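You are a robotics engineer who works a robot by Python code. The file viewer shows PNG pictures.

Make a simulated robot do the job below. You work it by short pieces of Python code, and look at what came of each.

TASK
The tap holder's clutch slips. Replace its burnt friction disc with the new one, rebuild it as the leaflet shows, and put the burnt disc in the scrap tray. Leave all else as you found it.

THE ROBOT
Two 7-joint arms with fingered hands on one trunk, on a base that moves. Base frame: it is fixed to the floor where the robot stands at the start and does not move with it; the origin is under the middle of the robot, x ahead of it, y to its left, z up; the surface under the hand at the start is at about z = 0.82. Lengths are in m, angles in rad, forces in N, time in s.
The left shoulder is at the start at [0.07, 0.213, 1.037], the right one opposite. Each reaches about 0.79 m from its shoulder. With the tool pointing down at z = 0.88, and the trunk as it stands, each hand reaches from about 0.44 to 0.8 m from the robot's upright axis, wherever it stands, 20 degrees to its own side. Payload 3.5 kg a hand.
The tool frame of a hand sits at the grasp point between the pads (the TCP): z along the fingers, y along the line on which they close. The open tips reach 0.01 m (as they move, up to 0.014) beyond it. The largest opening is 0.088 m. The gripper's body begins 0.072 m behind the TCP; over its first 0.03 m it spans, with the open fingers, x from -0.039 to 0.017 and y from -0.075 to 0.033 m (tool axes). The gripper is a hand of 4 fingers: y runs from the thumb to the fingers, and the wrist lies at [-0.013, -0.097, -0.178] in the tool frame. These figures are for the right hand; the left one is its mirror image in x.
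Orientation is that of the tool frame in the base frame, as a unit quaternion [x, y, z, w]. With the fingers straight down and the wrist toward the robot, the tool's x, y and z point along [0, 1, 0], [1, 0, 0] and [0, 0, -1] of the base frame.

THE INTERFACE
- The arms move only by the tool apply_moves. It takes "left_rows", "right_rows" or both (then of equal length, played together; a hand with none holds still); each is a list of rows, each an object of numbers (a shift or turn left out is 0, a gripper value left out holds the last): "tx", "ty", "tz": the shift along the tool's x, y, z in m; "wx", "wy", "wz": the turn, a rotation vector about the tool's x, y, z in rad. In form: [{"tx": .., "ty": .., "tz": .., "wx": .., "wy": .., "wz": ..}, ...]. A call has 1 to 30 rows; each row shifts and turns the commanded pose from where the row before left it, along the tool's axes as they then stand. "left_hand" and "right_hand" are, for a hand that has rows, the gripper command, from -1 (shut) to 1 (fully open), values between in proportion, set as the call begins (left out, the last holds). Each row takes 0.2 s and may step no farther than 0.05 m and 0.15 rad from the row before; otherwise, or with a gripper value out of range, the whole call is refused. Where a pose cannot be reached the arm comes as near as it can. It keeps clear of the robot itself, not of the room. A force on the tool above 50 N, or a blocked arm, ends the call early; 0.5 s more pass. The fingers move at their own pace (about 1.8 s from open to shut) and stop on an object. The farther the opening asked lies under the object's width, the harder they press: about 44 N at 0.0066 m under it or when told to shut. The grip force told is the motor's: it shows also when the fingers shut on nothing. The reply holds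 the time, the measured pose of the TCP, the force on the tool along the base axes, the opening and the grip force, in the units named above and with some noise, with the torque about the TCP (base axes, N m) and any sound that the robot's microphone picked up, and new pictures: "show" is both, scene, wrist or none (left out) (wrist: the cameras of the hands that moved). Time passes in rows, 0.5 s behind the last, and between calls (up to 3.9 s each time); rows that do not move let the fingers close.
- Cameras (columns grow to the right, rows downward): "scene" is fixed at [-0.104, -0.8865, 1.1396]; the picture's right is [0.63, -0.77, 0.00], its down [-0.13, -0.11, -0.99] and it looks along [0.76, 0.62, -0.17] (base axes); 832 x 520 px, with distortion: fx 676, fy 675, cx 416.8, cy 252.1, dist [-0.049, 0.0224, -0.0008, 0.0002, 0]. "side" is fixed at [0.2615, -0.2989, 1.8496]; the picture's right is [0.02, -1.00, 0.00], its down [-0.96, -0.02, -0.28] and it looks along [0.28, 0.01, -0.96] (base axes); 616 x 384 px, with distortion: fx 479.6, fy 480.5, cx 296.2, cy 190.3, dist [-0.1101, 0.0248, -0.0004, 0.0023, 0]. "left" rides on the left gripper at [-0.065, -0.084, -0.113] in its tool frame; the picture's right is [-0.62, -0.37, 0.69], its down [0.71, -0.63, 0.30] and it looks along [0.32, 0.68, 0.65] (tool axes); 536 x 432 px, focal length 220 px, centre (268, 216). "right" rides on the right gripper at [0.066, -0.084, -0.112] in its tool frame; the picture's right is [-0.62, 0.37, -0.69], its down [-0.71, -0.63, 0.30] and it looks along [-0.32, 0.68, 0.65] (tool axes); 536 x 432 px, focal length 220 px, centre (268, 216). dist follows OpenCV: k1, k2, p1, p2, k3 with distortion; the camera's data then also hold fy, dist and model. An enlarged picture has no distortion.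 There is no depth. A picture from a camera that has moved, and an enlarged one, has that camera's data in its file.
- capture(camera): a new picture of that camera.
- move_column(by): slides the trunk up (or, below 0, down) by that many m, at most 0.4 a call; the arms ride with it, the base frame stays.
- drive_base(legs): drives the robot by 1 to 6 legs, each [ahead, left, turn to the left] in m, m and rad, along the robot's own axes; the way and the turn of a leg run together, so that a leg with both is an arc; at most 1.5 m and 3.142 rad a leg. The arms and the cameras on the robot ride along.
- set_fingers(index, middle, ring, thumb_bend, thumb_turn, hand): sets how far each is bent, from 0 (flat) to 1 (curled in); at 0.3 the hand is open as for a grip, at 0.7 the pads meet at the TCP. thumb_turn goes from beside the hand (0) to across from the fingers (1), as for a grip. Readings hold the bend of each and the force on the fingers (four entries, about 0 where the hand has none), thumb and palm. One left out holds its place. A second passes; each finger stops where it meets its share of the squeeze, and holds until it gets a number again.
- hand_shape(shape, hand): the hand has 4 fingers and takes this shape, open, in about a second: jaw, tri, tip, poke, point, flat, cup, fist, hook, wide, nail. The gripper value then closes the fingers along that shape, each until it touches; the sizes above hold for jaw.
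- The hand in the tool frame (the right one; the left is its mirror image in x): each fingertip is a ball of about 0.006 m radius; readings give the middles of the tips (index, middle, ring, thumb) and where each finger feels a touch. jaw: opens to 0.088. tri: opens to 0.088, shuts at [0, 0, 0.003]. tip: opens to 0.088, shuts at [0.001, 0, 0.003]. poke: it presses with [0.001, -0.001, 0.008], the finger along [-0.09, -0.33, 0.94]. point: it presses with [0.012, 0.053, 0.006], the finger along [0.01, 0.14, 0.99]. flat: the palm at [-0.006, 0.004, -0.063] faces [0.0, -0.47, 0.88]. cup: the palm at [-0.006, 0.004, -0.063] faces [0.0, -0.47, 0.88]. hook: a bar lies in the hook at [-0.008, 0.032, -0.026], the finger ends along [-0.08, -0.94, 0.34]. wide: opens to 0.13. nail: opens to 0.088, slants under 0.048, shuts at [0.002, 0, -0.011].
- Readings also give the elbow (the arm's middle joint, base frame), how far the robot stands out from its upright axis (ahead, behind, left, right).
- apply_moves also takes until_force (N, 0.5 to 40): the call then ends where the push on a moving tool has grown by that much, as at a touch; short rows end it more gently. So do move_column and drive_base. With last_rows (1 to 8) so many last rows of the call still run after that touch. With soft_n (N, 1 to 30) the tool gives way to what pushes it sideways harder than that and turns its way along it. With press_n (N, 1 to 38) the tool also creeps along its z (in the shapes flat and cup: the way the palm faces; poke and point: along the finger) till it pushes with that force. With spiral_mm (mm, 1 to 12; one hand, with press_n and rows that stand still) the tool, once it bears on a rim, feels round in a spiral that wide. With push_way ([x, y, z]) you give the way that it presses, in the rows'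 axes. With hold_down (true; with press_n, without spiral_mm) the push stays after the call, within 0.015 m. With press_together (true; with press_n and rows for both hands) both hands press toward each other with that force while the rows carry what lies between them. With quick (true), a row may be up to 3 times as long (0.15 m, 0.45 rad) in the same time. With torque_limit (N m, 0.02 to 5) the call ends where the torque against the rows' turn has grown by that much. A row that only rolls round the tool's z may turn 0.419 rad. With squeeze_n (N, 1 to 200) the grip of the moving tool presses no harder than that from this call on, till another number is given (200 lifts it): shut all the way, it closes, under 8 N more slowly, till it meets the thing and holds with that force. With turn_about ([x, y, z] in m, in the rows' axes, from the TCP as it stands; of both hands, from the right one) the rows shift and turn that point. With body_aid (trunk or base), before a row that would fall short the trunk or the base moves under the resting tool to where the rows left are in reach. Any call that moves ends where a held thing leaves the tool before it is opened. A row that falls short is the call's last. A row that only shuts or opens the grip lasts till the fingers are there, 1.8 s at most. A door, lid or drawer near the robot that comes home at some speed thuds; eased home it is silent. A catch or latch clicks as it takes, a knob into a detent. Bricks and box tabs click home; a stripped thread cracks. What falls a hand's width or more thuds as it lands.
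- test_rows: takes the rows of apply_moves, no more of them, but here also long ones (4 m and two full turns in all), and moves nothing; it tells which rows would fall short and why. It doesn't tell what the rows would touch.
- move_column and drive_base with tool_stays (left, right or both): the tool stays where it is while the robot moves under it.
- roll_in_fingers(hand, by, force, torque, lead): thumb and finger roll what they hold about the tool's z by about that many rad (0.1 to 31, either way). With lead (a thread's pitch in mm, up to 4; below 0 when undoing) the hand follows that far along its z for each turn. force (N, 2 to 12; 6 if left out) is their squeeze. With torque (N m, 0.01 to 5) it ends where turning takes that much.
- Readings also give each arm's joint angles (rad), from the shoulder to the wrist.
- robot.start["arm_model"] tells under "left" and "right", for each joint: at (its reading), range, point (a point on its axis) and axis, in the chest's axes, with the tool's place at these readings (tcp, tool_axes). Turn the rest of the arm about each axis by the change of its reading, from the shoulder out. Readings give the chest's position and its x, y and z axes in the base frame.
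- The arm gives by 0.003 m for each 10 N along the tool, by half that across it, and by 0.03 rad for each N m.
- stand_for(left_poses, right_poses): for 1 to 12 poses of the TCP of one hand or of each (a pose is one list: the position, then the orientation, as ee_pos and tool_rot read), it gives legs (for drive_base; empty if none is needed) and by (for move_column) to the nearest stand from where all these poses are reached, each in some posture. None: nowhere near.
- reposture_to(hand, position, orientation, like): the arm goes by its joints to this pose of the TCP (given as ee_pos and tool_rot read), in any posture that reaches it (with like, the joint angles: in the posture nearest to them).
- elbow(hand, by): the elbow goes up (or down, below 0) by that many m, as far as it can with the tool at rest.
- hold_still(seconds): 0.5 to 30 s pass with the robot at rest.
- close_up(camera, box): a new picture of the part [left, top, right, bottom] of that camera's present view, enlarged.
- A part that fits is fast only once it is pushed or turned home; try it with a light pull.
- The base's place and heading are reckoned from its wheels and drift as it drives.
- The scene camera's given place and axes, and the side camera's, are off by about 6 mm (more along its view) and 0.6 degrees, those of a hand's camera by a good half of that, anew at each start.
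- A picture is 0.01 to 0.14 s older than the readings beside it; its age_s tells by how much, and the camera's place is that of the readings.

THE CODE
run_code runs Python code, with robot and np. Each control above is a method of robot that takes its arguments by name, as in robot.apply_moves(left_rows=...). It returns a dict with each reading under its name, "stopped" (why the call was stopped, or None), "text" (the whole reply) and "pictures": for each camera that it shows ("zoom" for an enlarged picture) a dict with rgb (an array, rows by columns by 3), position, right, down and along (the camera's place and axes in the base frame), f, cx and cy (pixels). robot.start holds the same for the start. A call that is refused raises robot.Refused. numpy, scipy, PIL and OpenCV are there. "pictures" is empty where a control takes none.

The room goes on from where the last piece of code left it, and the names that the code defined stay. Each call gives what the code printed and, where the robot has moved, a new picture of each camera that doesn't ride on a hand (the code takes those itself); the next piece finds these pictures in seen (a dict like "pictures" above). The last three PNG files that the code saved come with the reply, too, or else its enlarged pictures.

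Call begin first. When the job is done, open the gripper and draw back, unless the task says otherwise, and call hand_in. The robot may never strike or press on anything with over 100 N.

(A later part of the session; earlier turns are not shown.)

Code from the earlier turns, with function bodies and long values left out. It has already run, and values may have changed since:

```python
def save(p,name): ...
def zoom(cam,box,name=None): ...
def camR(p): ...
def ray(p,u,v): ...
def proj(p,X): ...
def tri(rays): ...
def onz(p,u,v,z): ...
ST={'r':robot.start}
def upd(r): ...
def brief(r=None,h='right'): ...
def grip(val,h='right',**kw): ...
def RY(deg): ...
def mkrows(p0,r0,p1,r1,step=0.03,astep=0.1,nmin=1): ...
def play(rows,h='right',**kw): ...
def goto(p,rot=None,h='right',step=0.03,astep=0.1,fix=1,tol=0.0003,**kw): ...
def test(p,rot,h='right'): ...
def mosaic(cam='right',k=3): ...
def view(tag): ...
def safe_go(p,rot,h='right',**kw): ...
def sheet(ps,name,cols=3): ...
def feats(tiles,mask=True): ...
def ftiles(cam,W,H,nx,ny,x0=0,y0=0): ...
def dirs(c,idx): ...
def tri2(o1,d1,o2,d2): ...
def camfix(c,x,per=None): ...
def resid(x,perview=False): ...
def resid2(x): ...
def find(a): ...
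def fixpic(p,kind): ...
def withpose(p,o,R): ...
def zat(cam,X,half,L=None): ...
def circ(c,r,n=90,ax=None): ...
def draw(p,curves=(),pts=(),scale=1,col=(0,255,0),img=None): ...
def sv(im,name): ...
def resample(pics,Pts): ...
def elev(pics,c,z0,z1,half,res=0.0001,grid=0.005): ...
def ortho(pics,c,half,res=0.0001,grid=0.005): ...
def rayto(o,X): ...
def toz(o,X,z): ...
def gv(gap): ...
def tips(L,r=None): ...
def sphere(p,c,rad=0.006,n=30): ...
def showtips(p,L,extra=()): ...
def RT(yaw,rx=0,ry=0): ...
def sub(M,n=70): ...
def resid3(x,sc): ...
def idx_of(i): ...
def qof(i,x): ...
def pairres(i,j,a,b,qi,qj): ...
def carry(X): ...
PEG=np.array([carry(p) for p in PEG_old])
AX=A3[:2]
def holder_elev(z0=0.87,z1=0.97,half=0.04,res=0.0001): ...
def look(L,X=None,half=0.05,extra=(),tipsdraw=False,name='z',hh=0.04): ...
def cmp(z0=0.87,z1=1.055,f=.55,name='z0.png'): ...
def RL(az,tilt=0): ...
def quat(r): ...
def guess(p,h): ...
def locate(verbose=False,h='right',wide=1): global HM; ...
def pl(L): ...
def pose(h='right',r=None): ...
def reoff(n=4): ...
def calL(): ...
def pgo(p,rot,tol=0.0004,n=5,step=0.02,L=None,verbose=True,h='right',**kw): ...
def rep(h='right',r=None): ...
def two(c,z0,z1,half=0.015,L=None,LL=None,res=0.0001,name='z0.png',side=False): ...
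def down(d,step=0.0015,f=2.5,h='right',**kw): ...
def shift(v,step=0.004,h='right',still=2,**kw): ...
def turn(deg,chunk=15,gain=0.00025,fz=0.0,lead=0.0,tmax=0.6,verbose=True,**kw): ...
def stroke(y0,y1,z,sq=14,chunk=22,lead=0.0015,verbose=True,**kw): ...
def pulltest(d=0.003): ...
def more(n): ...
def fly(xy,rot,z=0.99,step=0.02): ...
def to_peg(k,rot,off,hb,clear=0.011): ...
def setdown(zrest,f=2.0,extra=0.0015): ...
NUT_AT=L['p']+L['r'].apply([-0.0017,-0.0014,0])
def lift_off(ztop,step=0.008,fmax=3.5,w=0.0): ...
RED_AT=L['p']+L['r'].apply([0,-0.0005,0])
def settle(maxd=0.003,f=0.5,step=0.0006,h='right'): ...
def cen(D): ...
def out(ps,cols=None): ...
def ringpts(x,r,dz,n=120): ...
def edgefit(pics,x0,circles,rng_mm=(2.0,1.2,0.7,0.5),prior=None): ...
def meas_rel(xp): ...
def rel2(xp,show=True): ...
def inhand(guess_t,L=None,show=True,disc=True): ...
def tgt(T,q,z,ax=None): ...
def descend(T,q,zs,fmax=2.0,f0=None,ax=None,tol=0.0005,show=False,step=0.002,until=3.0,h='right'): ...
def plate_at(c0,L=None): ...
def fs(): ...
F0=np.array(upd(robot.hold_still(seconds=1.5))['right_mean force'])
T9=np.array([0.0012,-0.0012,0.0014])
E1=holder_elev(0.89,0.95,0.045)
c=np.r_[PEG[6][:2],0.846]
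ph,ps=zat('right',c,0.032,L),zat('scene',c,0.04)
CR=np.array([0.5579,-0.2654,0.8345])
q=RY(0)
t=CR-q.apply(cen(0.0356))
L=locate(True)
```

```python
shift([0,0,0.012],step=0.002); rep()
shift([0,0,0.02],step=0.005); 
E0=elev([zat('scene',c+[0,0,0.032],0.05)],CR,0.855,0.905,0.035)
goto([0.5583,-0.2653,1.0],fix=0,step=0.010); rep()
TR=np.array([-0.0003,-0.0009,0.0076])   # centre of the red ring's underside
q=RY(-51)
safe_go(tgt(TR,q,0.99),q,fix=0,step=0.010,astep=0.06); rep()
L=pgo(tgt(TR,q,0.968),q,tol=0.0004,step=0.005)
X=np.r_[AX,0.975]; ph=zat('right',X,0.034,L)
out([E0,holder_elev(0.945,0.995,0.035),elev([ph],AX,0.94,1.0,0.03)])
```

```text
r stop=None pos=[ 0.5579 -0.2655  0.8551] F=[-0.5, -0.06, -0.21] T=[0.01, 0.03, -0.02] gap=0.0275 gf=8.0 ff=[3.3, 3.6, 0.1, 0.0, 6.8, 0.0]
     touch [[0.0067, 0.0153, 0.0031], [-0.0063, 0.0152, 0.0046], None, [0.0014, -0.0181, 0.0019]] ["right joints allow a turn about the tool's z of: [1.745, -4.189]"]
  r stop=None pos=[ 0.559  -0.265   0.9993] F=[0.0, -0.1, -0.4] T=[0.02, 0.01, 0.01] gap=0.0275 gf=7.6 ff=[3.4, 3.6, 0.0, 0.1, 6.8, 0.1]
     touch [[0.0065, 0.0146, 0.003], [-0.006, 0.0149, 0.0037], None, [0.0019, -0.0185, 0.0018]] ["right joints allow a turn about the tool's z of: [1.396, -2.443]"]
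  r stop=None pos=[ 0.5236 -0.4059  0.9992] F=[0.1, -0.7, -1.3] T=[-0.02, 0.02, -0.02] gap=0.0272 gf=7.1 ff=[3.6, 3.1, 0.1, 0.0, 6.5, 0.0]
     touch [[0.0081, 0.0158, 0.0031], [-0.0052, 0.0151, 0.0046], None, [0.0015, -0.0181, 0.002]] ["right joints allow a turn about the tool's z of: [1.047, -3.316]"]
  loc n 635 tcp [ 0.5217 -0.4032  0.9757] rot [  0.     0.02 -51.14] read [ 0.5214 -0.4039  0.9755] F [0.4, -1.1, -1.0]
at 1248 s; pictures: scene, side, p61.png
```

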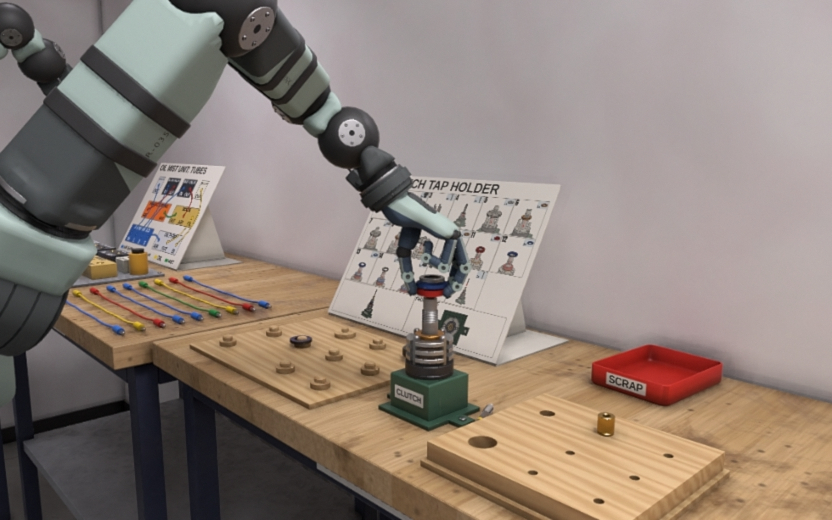

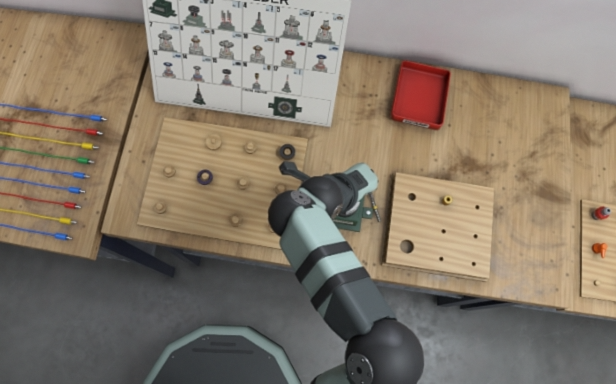

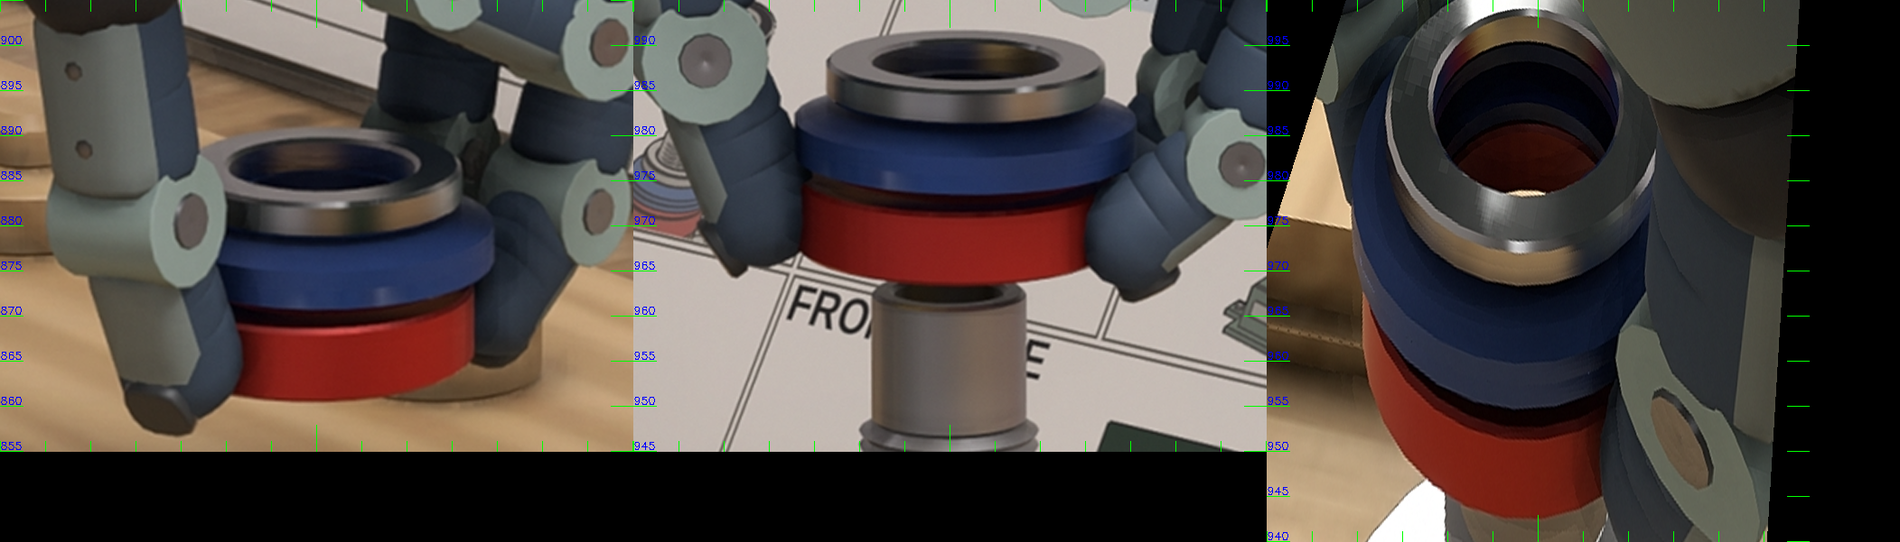

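```python
TR=np.array([0.0004,0.0007,0.0080])
L=pgo(tgt(TR,q,0.9655),q,tol=0.0003,step=0.003)
print((L['p']+L['r'].apply(TR))-np.r_[AX,0])
ph=zat('right',X,0.034,L)
sheet([holder_elev(0.945,0.995,0.035),elev([ph],AX,0.94,1.0,0.03)],'z0.png',2)
```

```text
loc n 575 tcp [ 0.5201 -0.4024  0.9733] rot [ -0.12   0.11 -51.14] read [ 0.5192 -0.4034  0.9737] F [0.8, 0.8, -0.8]
[-0.0001  0.0002  0.9653]
at 1249 s; pictures: scene, side, z0.png
```

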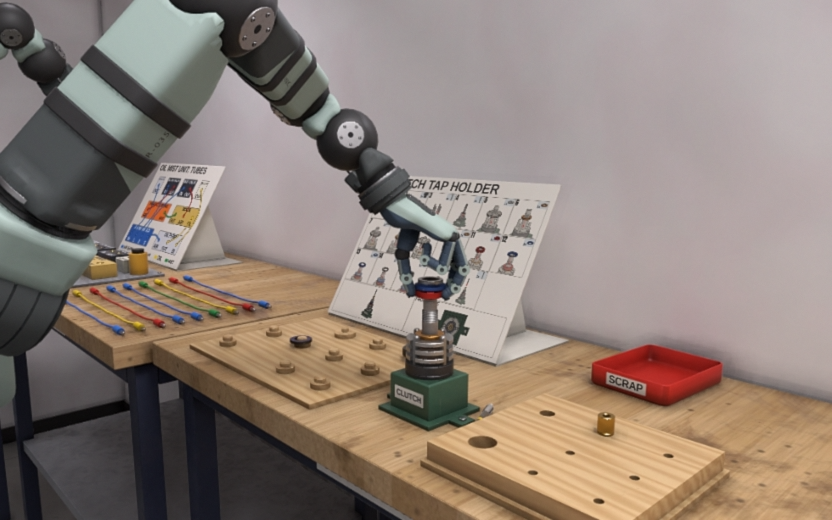

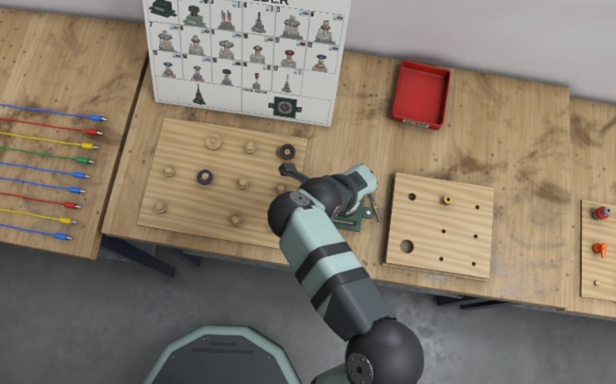

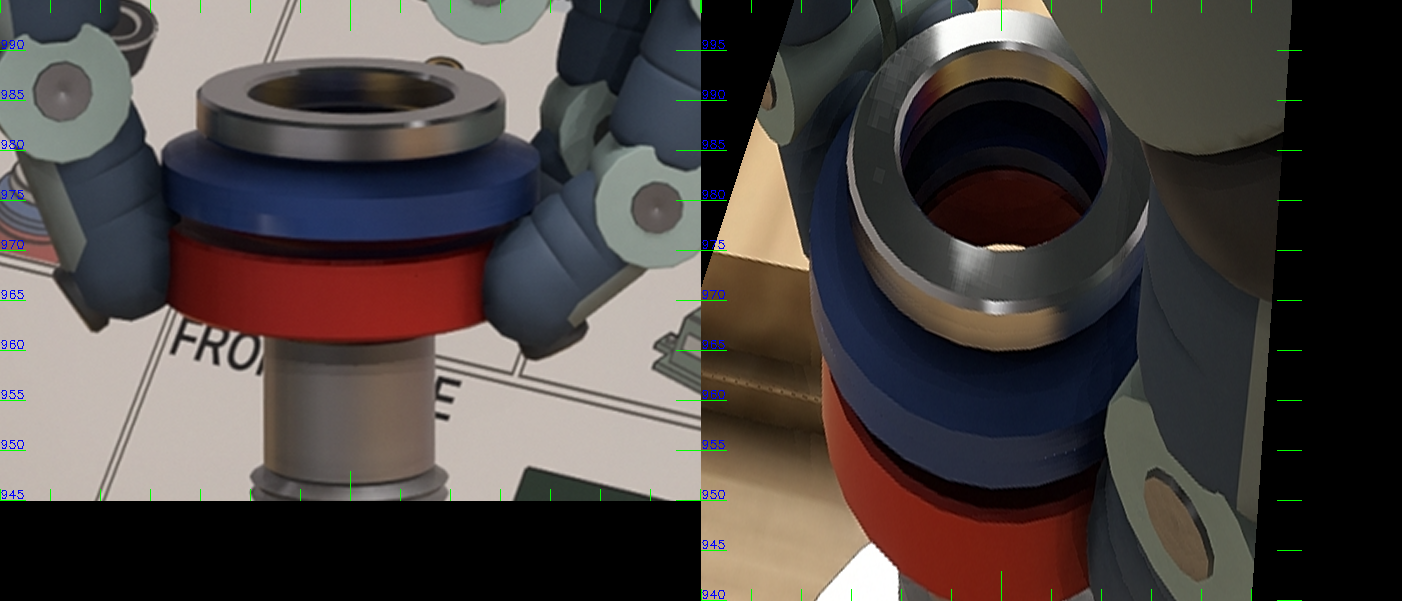

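```python
F0=np.array(upd(robot.hold_still(seconds=1.5))['right_mean force']); print(F0)
ok,L=descend(TR,q,[0.962,0.958,0.954,0.951,0.9485,0.946,0.943,0.940],f0=F0,step=0.0015)
E1=holder_elev(0.92,0.975,0.035)
if ok: ok,L=descend(TR,q,[0.9375,0.935,0.9325,0.930,0.9275,0.925],f0=F0,step=0.0015)
sheet([E1,holder_elev(0.905,0.965,0.045)],'z0.png',2)
```

```text
[-0.15  0.1  -0.75]
  z 0.9623 off [-0.7163  0.2516] yaw -51.1 n 596 dF [ 0.35  0.09 -0.31] ff [3.7, 3.1, 0.1, 0.1, 6.5, 0.0] []
  z 0.9576 off [-0.336   0.2311] yaw -51.1 n 629 dF [-0.13 -0.06  0.13] ff [3.5, 3.2, 0.0, 0.0, 6.5, 0.1] []
  z 0.9547 off [-0.3615 -0.2476] yaw -51.1 n 599 dF [ 0.31 -0.21  0.04] ff [3.5, 3.1, 0.0, 0.0, 6.6, 0.0] []
  z 0.9503 off [-0.0443 -0.0026] yaw -51.1 n 584 dF [-0.19 -0.07 -0.29] ff [3.5, 3.2, 0.0, 0.0, 6.5, 0.0] []
  z 0.9495 off [ 0.3398 -0.5301] yaw -50.6 n 579 dF [ 0.58 -0.17 -0.03] ff [3.5, 3.2, 0.0, 0.0, 6.5, 0.0] []
  z 0.9459 off [0.0968 0.2473] yaw -51.1 n 541 dF [ 1.08 -1.39  1.37] ff [4.7, 5.5, 0.0, 0.0, 6.9, 0.0] []
  halt
at 1262 s; pictures: scene, side, z0.png
```

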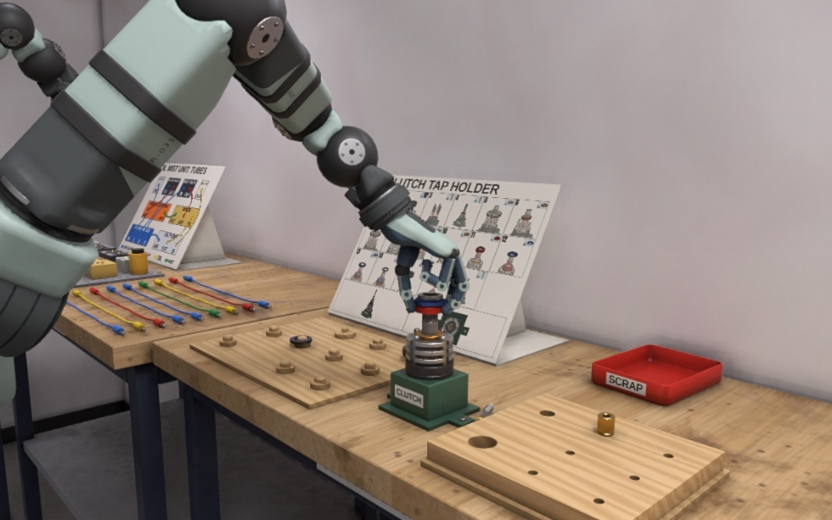

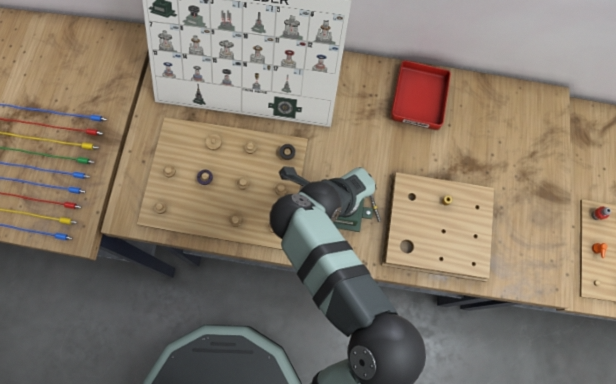

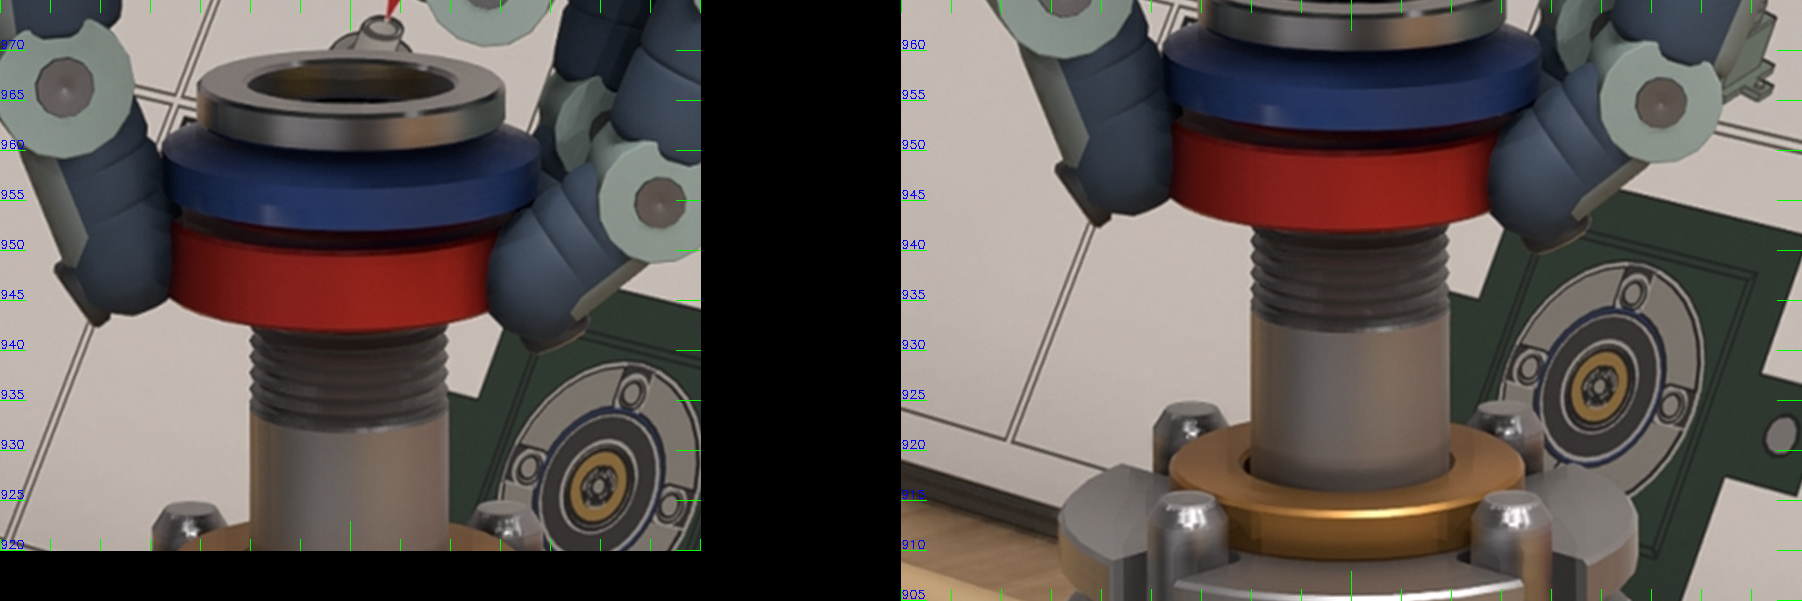

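```python
TR=np.array([0.0004,0.0001,0.0080])
ok,L=descend(TR,q,[0.945,0.943,0.940,0.9375,0.935,0.9325,0.930],f0=F0,step=0.0015,fmax=2.5)
E1=holder_elev(0.91,0.97,0.035)
if ok: ok,L=descend(TR,q,[0.9275,0.925,0.9225],f0=F0,step=0.0015,fmax=2.5)
sheet([E1,holder_elev(0.905,0.965,0.045)],'z0.png',2)
```

```text
z 0.9439 off [-0.684  -0.1497] yaw -51.1 n 600 dF [ 0.58 -0.36 -0.35] ff [4.2, 3.6, 0.1, 0.0, 7.0, 0.0] []
  z 0.9432 off [-0.7329 -0.0044] yaw -51.1 n 595 dF [ 0.71 -0.53  0.24] ff [4.2, 3.7, 0.0, 0.0, 6.8, 0.0] []
  z 0.9397 off [-0.4722  0.1343] yaw -51.1 n 550 dF [ 0.29 -0.1  -0.02] ff [3.9, 3.7, 0.0, 0.0, 7.1, 0.0] []
  z 0.9371 off [0.2729 0.2677] yaw -50.8 n 552 dF [-0.11 -0.2  -0.2 ] ff [3.9, 3.6, 0.0, 0.0, 7.2, 0.0] []
  z 0.9355 off [ 0.7766 -0.2563] yaw -50.8 n 573 dF [-0.56 -0.43 -0.19] ff [3.8, 3.8, 0.0, 0.0, 7.5, 0.0] []
  z 0.9332 off [0.4598 0.5675] yaw -51.3 n 587 dF [-0.04 -1.06  1.03] ff [3.8, 4.3, 0.0, 0.0, 7.1, 0.0] []
  z 0.9292 off [-0.0499 -0.4184] yaw -50.7 n 567 dF [-0.01 -0.18 -0.1 ] ff [3.4, 3.6, 0.0, 0.0, 6.7, 0.0] []
  z 0.9276 off [-0.0734 -0.2178] yaw -51.2 n 520 dF [ 0.21  0.03 -0.24] ff [3.3, 3.6, 0.1, 0.1, 6.6, 0.0] []
  z 0.9246 off [ 0.1519 -0.1703] yaw -50.8 n 527 dF [-0.14  0.14 -0.29] ff [3.3, 3.6, 0.0, 0.0, 6.8, 0.0] []
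  z 0.9231 off [0.0373 0.1414] yaw -51.2 n 589 dF [ 0.   -0.27 -0.17] ff [3.4, 3.7, 0.0, 0.0, 6.9, 0.0] []
at 1279 s; pictures: scene, side, z0.png
```

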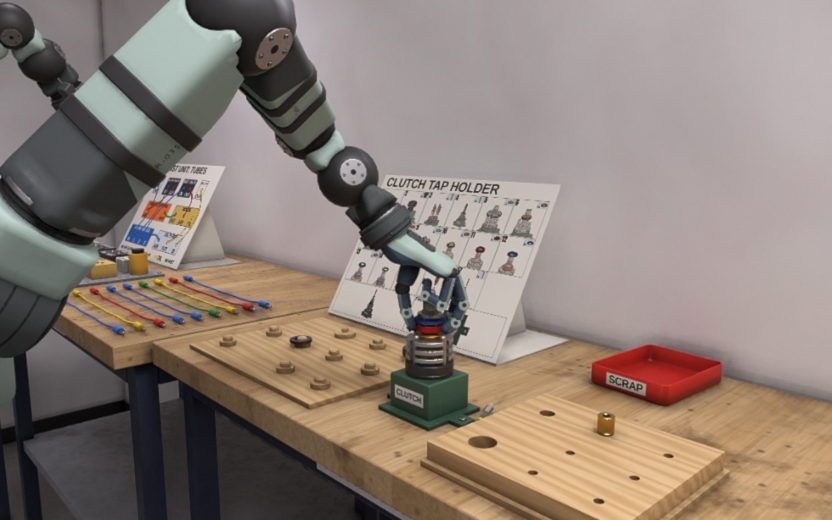

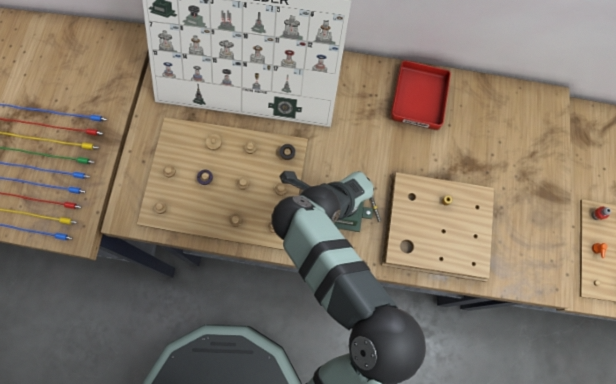

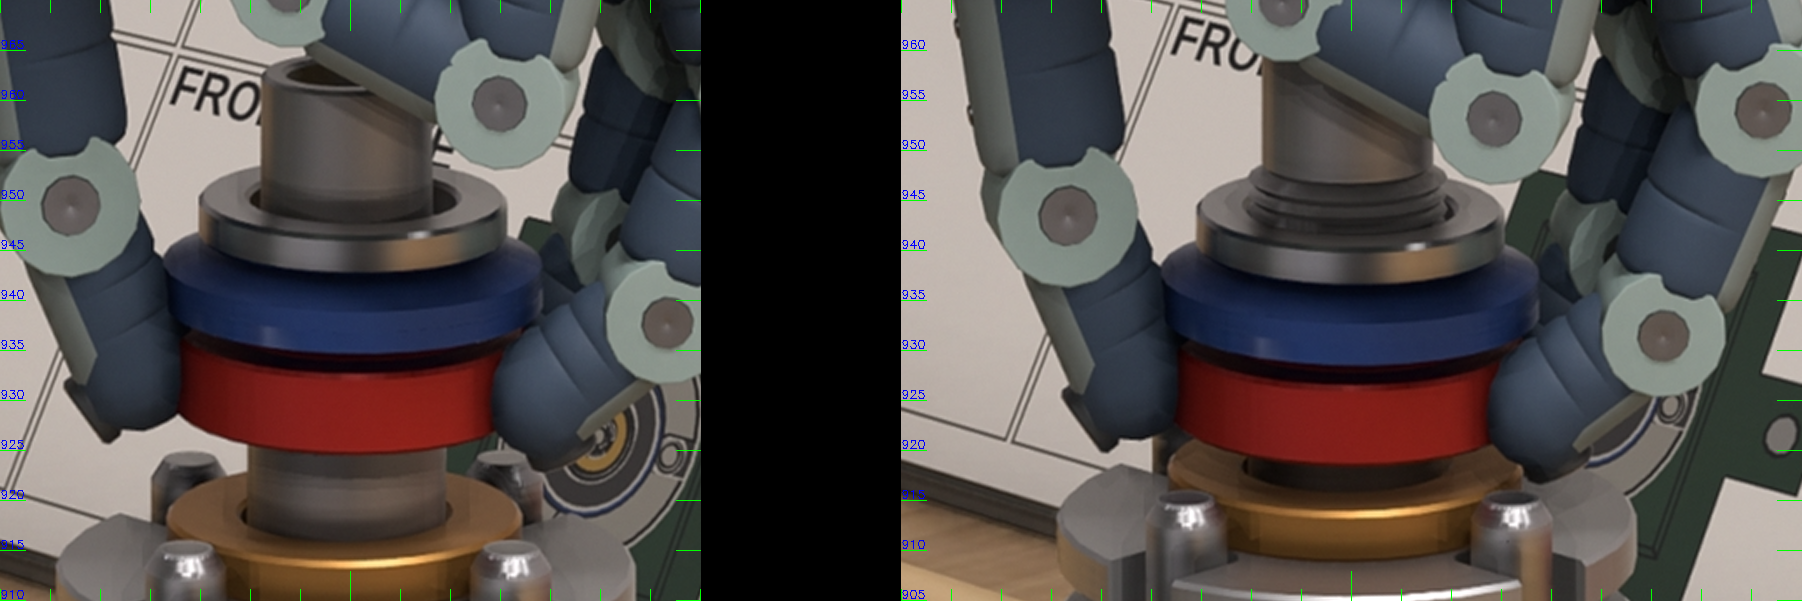

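```python
ok,L=descend(TR,q,[0.921,0.920,0.919],f0=F0,step=0.001,fmax=1.3,until=2.0); rep()
grip(gv(0.052)); upd(robot.hold_still(seconds=0.6)); rep(); fs()
shift([0,0,0.006],step=0.002); rep()
ok=lift_off(0.99,step=0.03)
cmp(0.87,0.97,1.0)
```

```text
z 0.9210 off [0.0192 0.079 ] yaw -51.0 n 570 dF [ 0.37 -0.28 -0.17] ff [3.3, 3.6, 0.0, 0.0, 6.8, 0.0] []
  z 0.9198 off [-0.1419  0.2725] yaw -51.0 n 543 dF [ 0.3  -0.78 -0.15] ff [3.6, 3.9, 0.1, 0.0, 6.6, 0.1] []
  z 0.9188 off [0.0539 0.0167] yaw -51.0 n 538 dF [-0.07 -0.26  0.09] ff [3.4, 3.7, 0.0, 0.0, 6.9, 0.0] []
  r stop=None pos=[ 0.519  -0.4042  0.9269] F=[-0.22, -0.16, -0.66] T=[0.0, 0.01, -0.02] gap=0.028 gf=7.8 ff=[3.4, 3.7, 0.0, 0.0, 6.9, 0.0]
     touch [[0.0067, 0.0157, 0.003], [-0.0064, 0.0154, 0.0038], None, [0.0012, -0.0182, 0.002]] ["right joints allow a turn about the tool's z of: [3.665, -4.887]"]
  r stop=None pos=[ 0.5188 -0.4038  0.9266] F=[-0.09, -0.06, 0.19] T=[0.01, -0.03, 0.0] gap=0.0525 gf=0.1 ff=[0.0, 0.1, 0.0, 0.0, 0.0, 0.0]
     touch None []
[0.46, 0.46, 0.96, 0.46, 1.0] [[0.0087, 0.032, 0.0041], [-0.0067, 0.0314, 0.0035], [-0.0213, -0.0055, -0.0469], [0.0002, -0.0331, 0.0031]] [0.0, 0.1, 0.0, 0.0, 0.0, 0.0] 0.0525 0.1
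  r stop=None pos=[ 0.5193 -0.4028  0.9333] F=[0.06, 0.36, 0.19] T=[0.02, 0.0, 0.01] gap=0.0525 gf=0.1 ff=[0.1, 0.0, 0.0, 0.1, 0.0, 0.0]
     touch None ["right joints allow a turn about the tool's z of: [3.665, -4.887]"]
  z 0.9632 [ 0.5197 -0.4041] [-0.01, -0.06, 0.21] [0.0, 0.0, 0.0, 0.1, 0.0, 0.1] 0.0525
  z 0.9904 [ 0.5207 -0.4037] [0.18, 0.1, -0.07] [0.0, 0.1, 0.0, 0.0, 0.1, 0.1] 0.0525
at 1294 s; pictures: scene, side, z0.png
```

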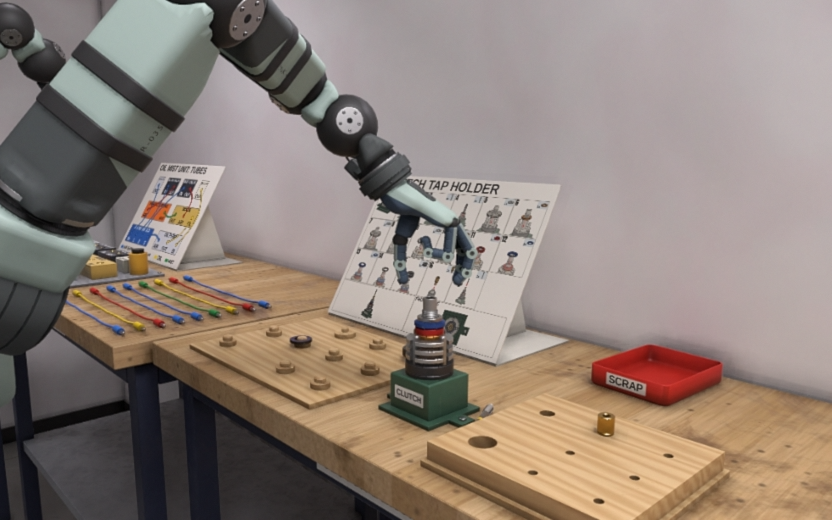

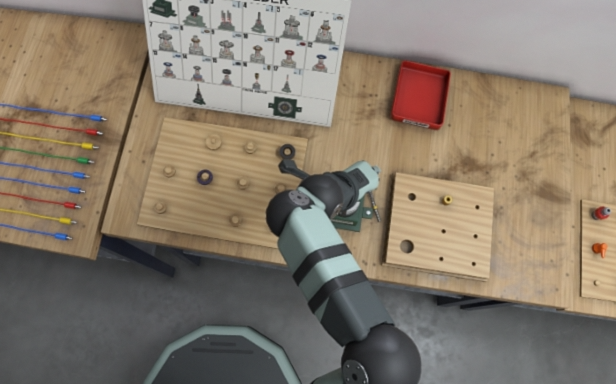

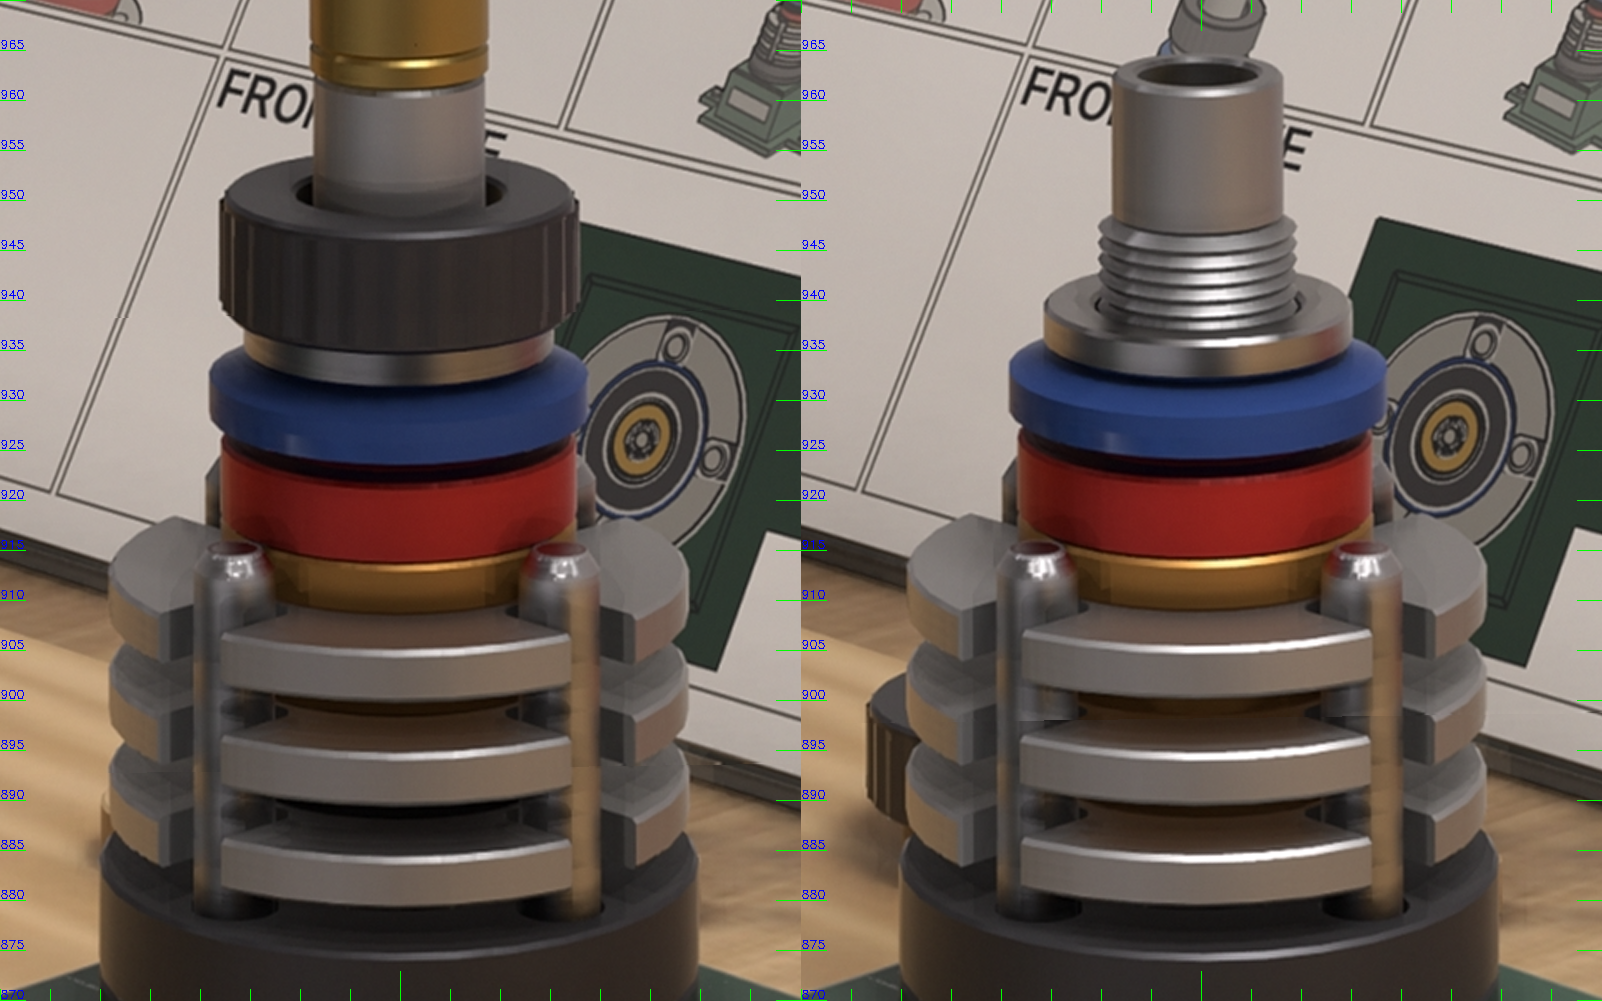

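```python
grip(gv(0.048),squeeze_n=30)
fly([0.50,-0.12],RY(15),z=1.0,step=0.025)
print(NUT_AT,PEG[2])
zs=[zoom('scene',b) for b in ([370,190,470,253],[450,190,550,253],[350,228,450,291],[440,228,540,291],[340,262,440,325],[415,262,515,325])]
out(zs,2)
```

```text
[ 0.6435 -0.2788  0.8437] [ 0.644  -0.2782  0.8345]
at 1299 s; pictures: scene, side, p62.png
```

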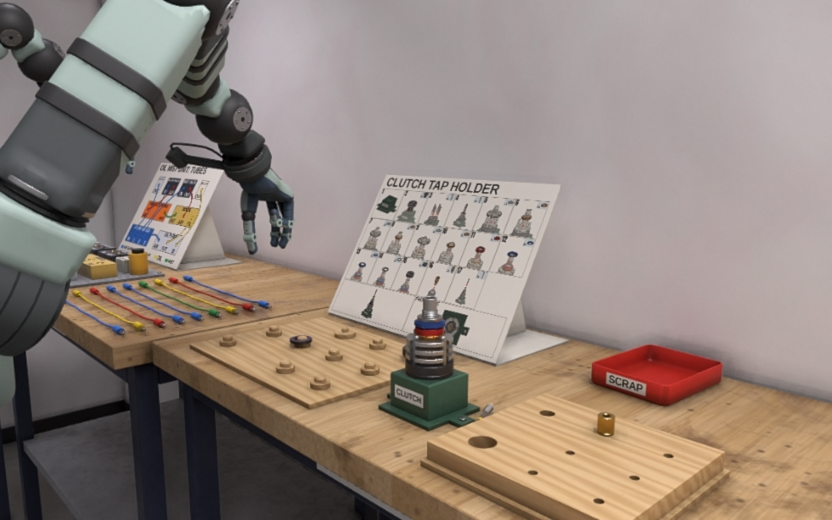

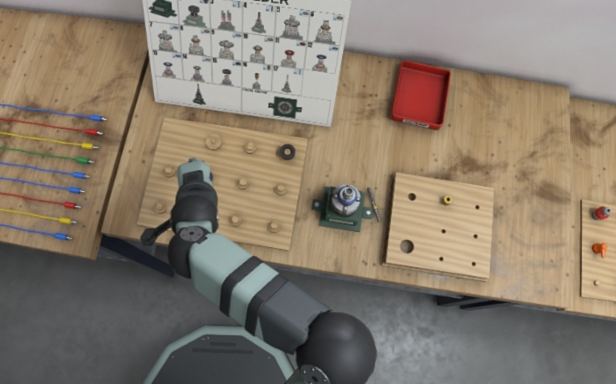

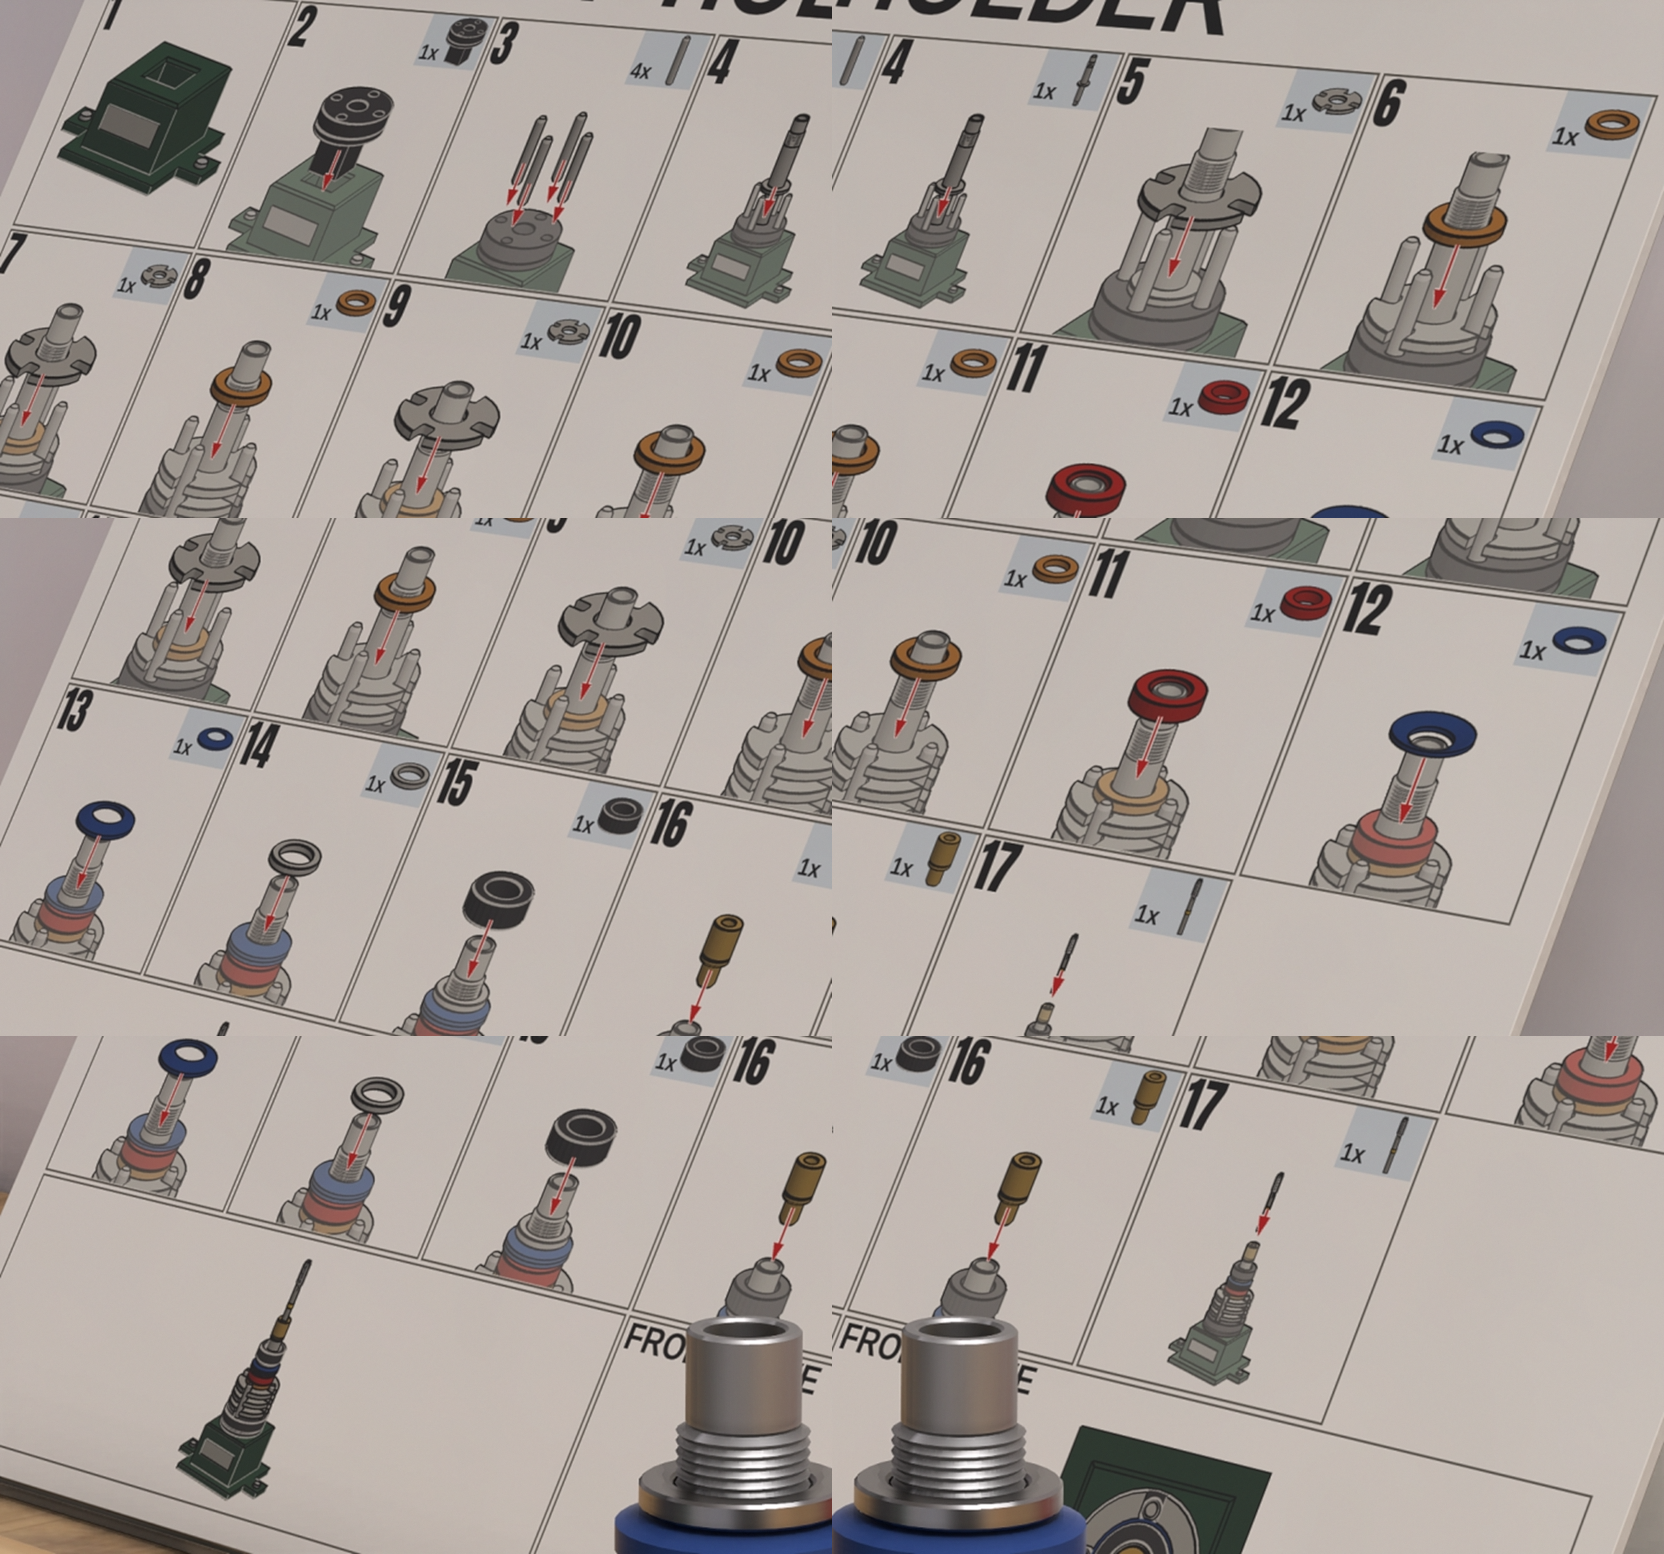

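```python
q=RY(15); fly(NUT_AT,q,z=1.0,step=0.025)
goto([*NUT_AT[:2],0.90],q,fix=0,step=0.02)
L=locate(True); c=np.r_[PEG[2][:2],0.8465]
ph,ps=zat('right',c,0.03,L),zat('scene',c,0.04)
out([elev([ps],c,0.825,0.865,0.028),ortho([ph],c,0.028)]); fs()
```

```text
loc n 381 tcp [ 0.6462 -0.2792  0.898 ] rot [-0.24 -0.15 14.73] read [ 0.6453 -0.2789  0.8984] F [-0.2, 0.1, -0.5]
[0.48, 0.48, 0.96, 0.49, 1.0] [[0.0074, 0.0303, 0.0029], [-0.0073, 0.0306, 0.0021], [-0.0213, -0.0055, -0.0469], [-0.0005, -0.0301, 0.0032]] [0.0, 0.1, 0.1, 0.0, 0.0, 0.0] 0.0476 0.0
at 1303 s; pictures: scene, side, p63.png
```

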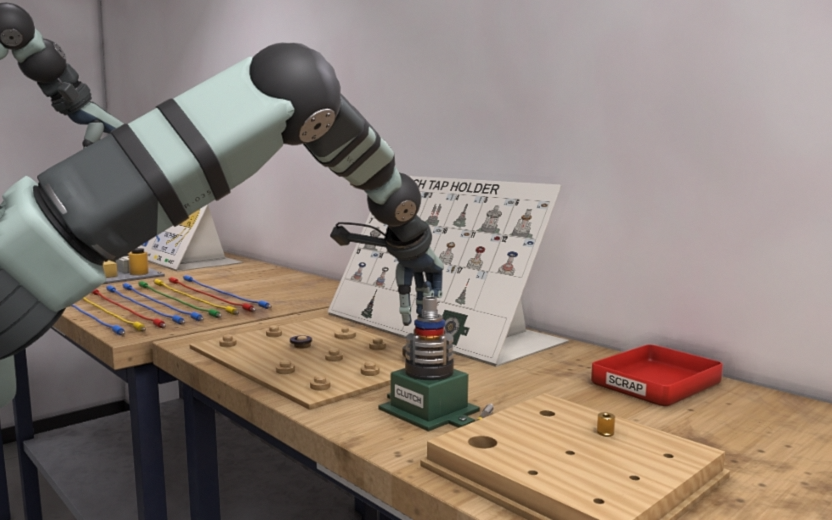

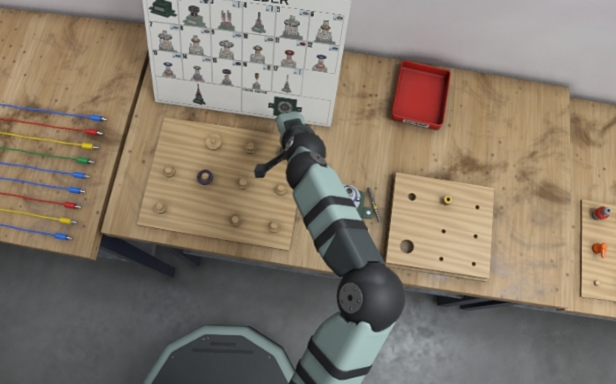

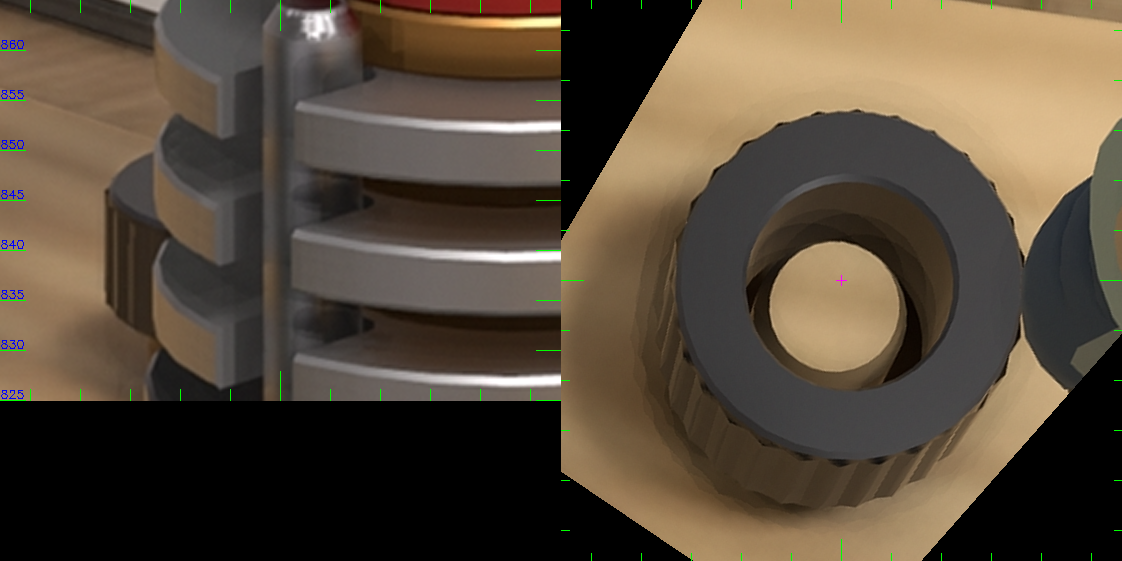

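```python
CN=np.array([0.6437,-0.2792,0.8405]); t=CN-q.apply(cen(0.036))
L=pgo([*t[:2],0.862],q,tol=0.0005,step=0.01)
L=pgo([*t[:2],0.8445],q,tol=0.0005,step=0.003,L=L,until_force=3); fs()
grip(-1,squeeze_n=9); upd(robot.hold_still(seconds=1.0)); rep(); fs()
ff=ST['r']['right_finger forces']
if min(ff[0],ff[1])>2.5:
    shift([0,0,0.012],step=0.002); rep()
    goto([*t[:2],1.0],fix=0,step=0.015); rep()
    TN=np.array([0,-0.0002,0.010])   # centre of the nut's underside
    q=RY(-51)
    safe_go(tgt(TN,q,0.99),q,fix=0,step=0.015,astep=0.08); rep()
    L=pgo(tgt(TN,q,0.968),q,tol=0.0004,step=0.005)
    print((L['p']+L['r'].apply(TN))-np.r_[AX,0])
    ph=zat('right',X,0.034,L)
    sheet([holder_elev(0.945,0.995,0.035),elev([ph],AX,0.94,1.0,0.03),ortho([ph],[*AX,0.980],0.025)],'z0.png',3)
```

```text
loc n 227 tcp [ 0.6436 -0.2792  0.8625] rot [-0.18  0.08 15.26] read [ 0.6428 -0.2791  0.8637] F [0.4, 0.3, -0.3]
  loc n 176 tcp [ 0.645  -0.2787  0.8445] rot [ 0.    0.31 14.97] read [ 0.6447 -0.2787  0.8439] F [-0.4, -0.2, 0.1]
[0.48, 0.48, 0.96, 0.49, 1.0] [[0.0074, 0.0303, 0.0029], [-0.0073, 0.0306, 0.0021], [-0.0213, -0.0055, -0.0469], [-0.0005, -0.0301, 0.0032]] [0.0, 0.1, 0.1, 0.0, 0.0, 0.0] 0.0476 0.1
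  r stop=None pos=[ 0.6445 -0.2786  0.844 ] F=[0.32, -0.25, -0.46] T=[-0.05, -0.03, -0.02] gap=0.0277 gf=8.7 ff=[3.6, 4.3, 0.0, 0.1, 7.4, 0.0]
     touch [[0.0059, 0.0163, 0.0032], [-0.0065, 0.0159, 0.0027], None, [0.0002, -0.0167, 0.0032]] []
[0.58, 0.58, 1.0, 0.57, 1.0] [[0.0073, 0.0183, 0.0037], [-0.0065, 0.0196, 0.0031], [-0.0208, -0.0048, -0.0546], [0.0011, -0.0209, 0.003]] [3.6, 4.3, 0.0, 0.1, 7.4, 0.0] 0.0277 8.7
  r stop=None pos=[ 0.6458 -0.278   0.8575] F=[0.21, 0.02, -0.55] T=[-0.01, 0.03, -0.01] gap=0.0274 gf=8.7 ff=[3.6, 4.7, 0.0, 0.0, 7.9, 0.0]
     touch [[0.0057, 0.0162, 0.0027], [-0.0066, 0.0162, 0.0027], None, [-0.0011, -0.0169, 0.0036]] ["right joints allow a turn about the tool's z of: [1.396, -1.222]"]
  r stop=None pos=[ 0.6397 -0.278   1.    ] F=[-0.4, 0.3, -0.7] T=[0.0, 0.01, -0.01] gap=0.0224 gf=8.9 ff=[0.1, 0.0, 0.0, 0.0, 0.0, 0.1]
     touch None ["right joints allow a turn about the tool's z of: [1.222, -1.047]", 'heard: thud']
STOP: stopped in row 1 (right hand): the held thing left the tool; the commanded pose is now the measured one
  r stop=stopped in row 1 (right hand): the held thing left the tool; the commanded pose is now the measured one pos=[ 0.6402 -0.2783  0.9996] F=[-0.3, -0.4, -0.6] T=[0.0, 0.02, 0.03] gap=0.0058 gf=0.1 ff=[0.0, 0.1, 0.0, 0.0, 0.1, 0.0]
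     touch None ["right joints allow a turn about the tool's z of: [1.222, -1.047]", 'stopped in row 1 (right hand): the held thing left the tool; the commanded pose is now the measured one']
  loc n 631 tcp [ 0.5212 -0.4035  0.9773] rot [ -0.5   -0.32 -50.77] read [ 0.519  -0.4048  0.9764] F [-0.2, -0.8, 1.0]
[ 0.0001 -0.0005  0.9673]
at 1328 s; pictures: scene, side
```

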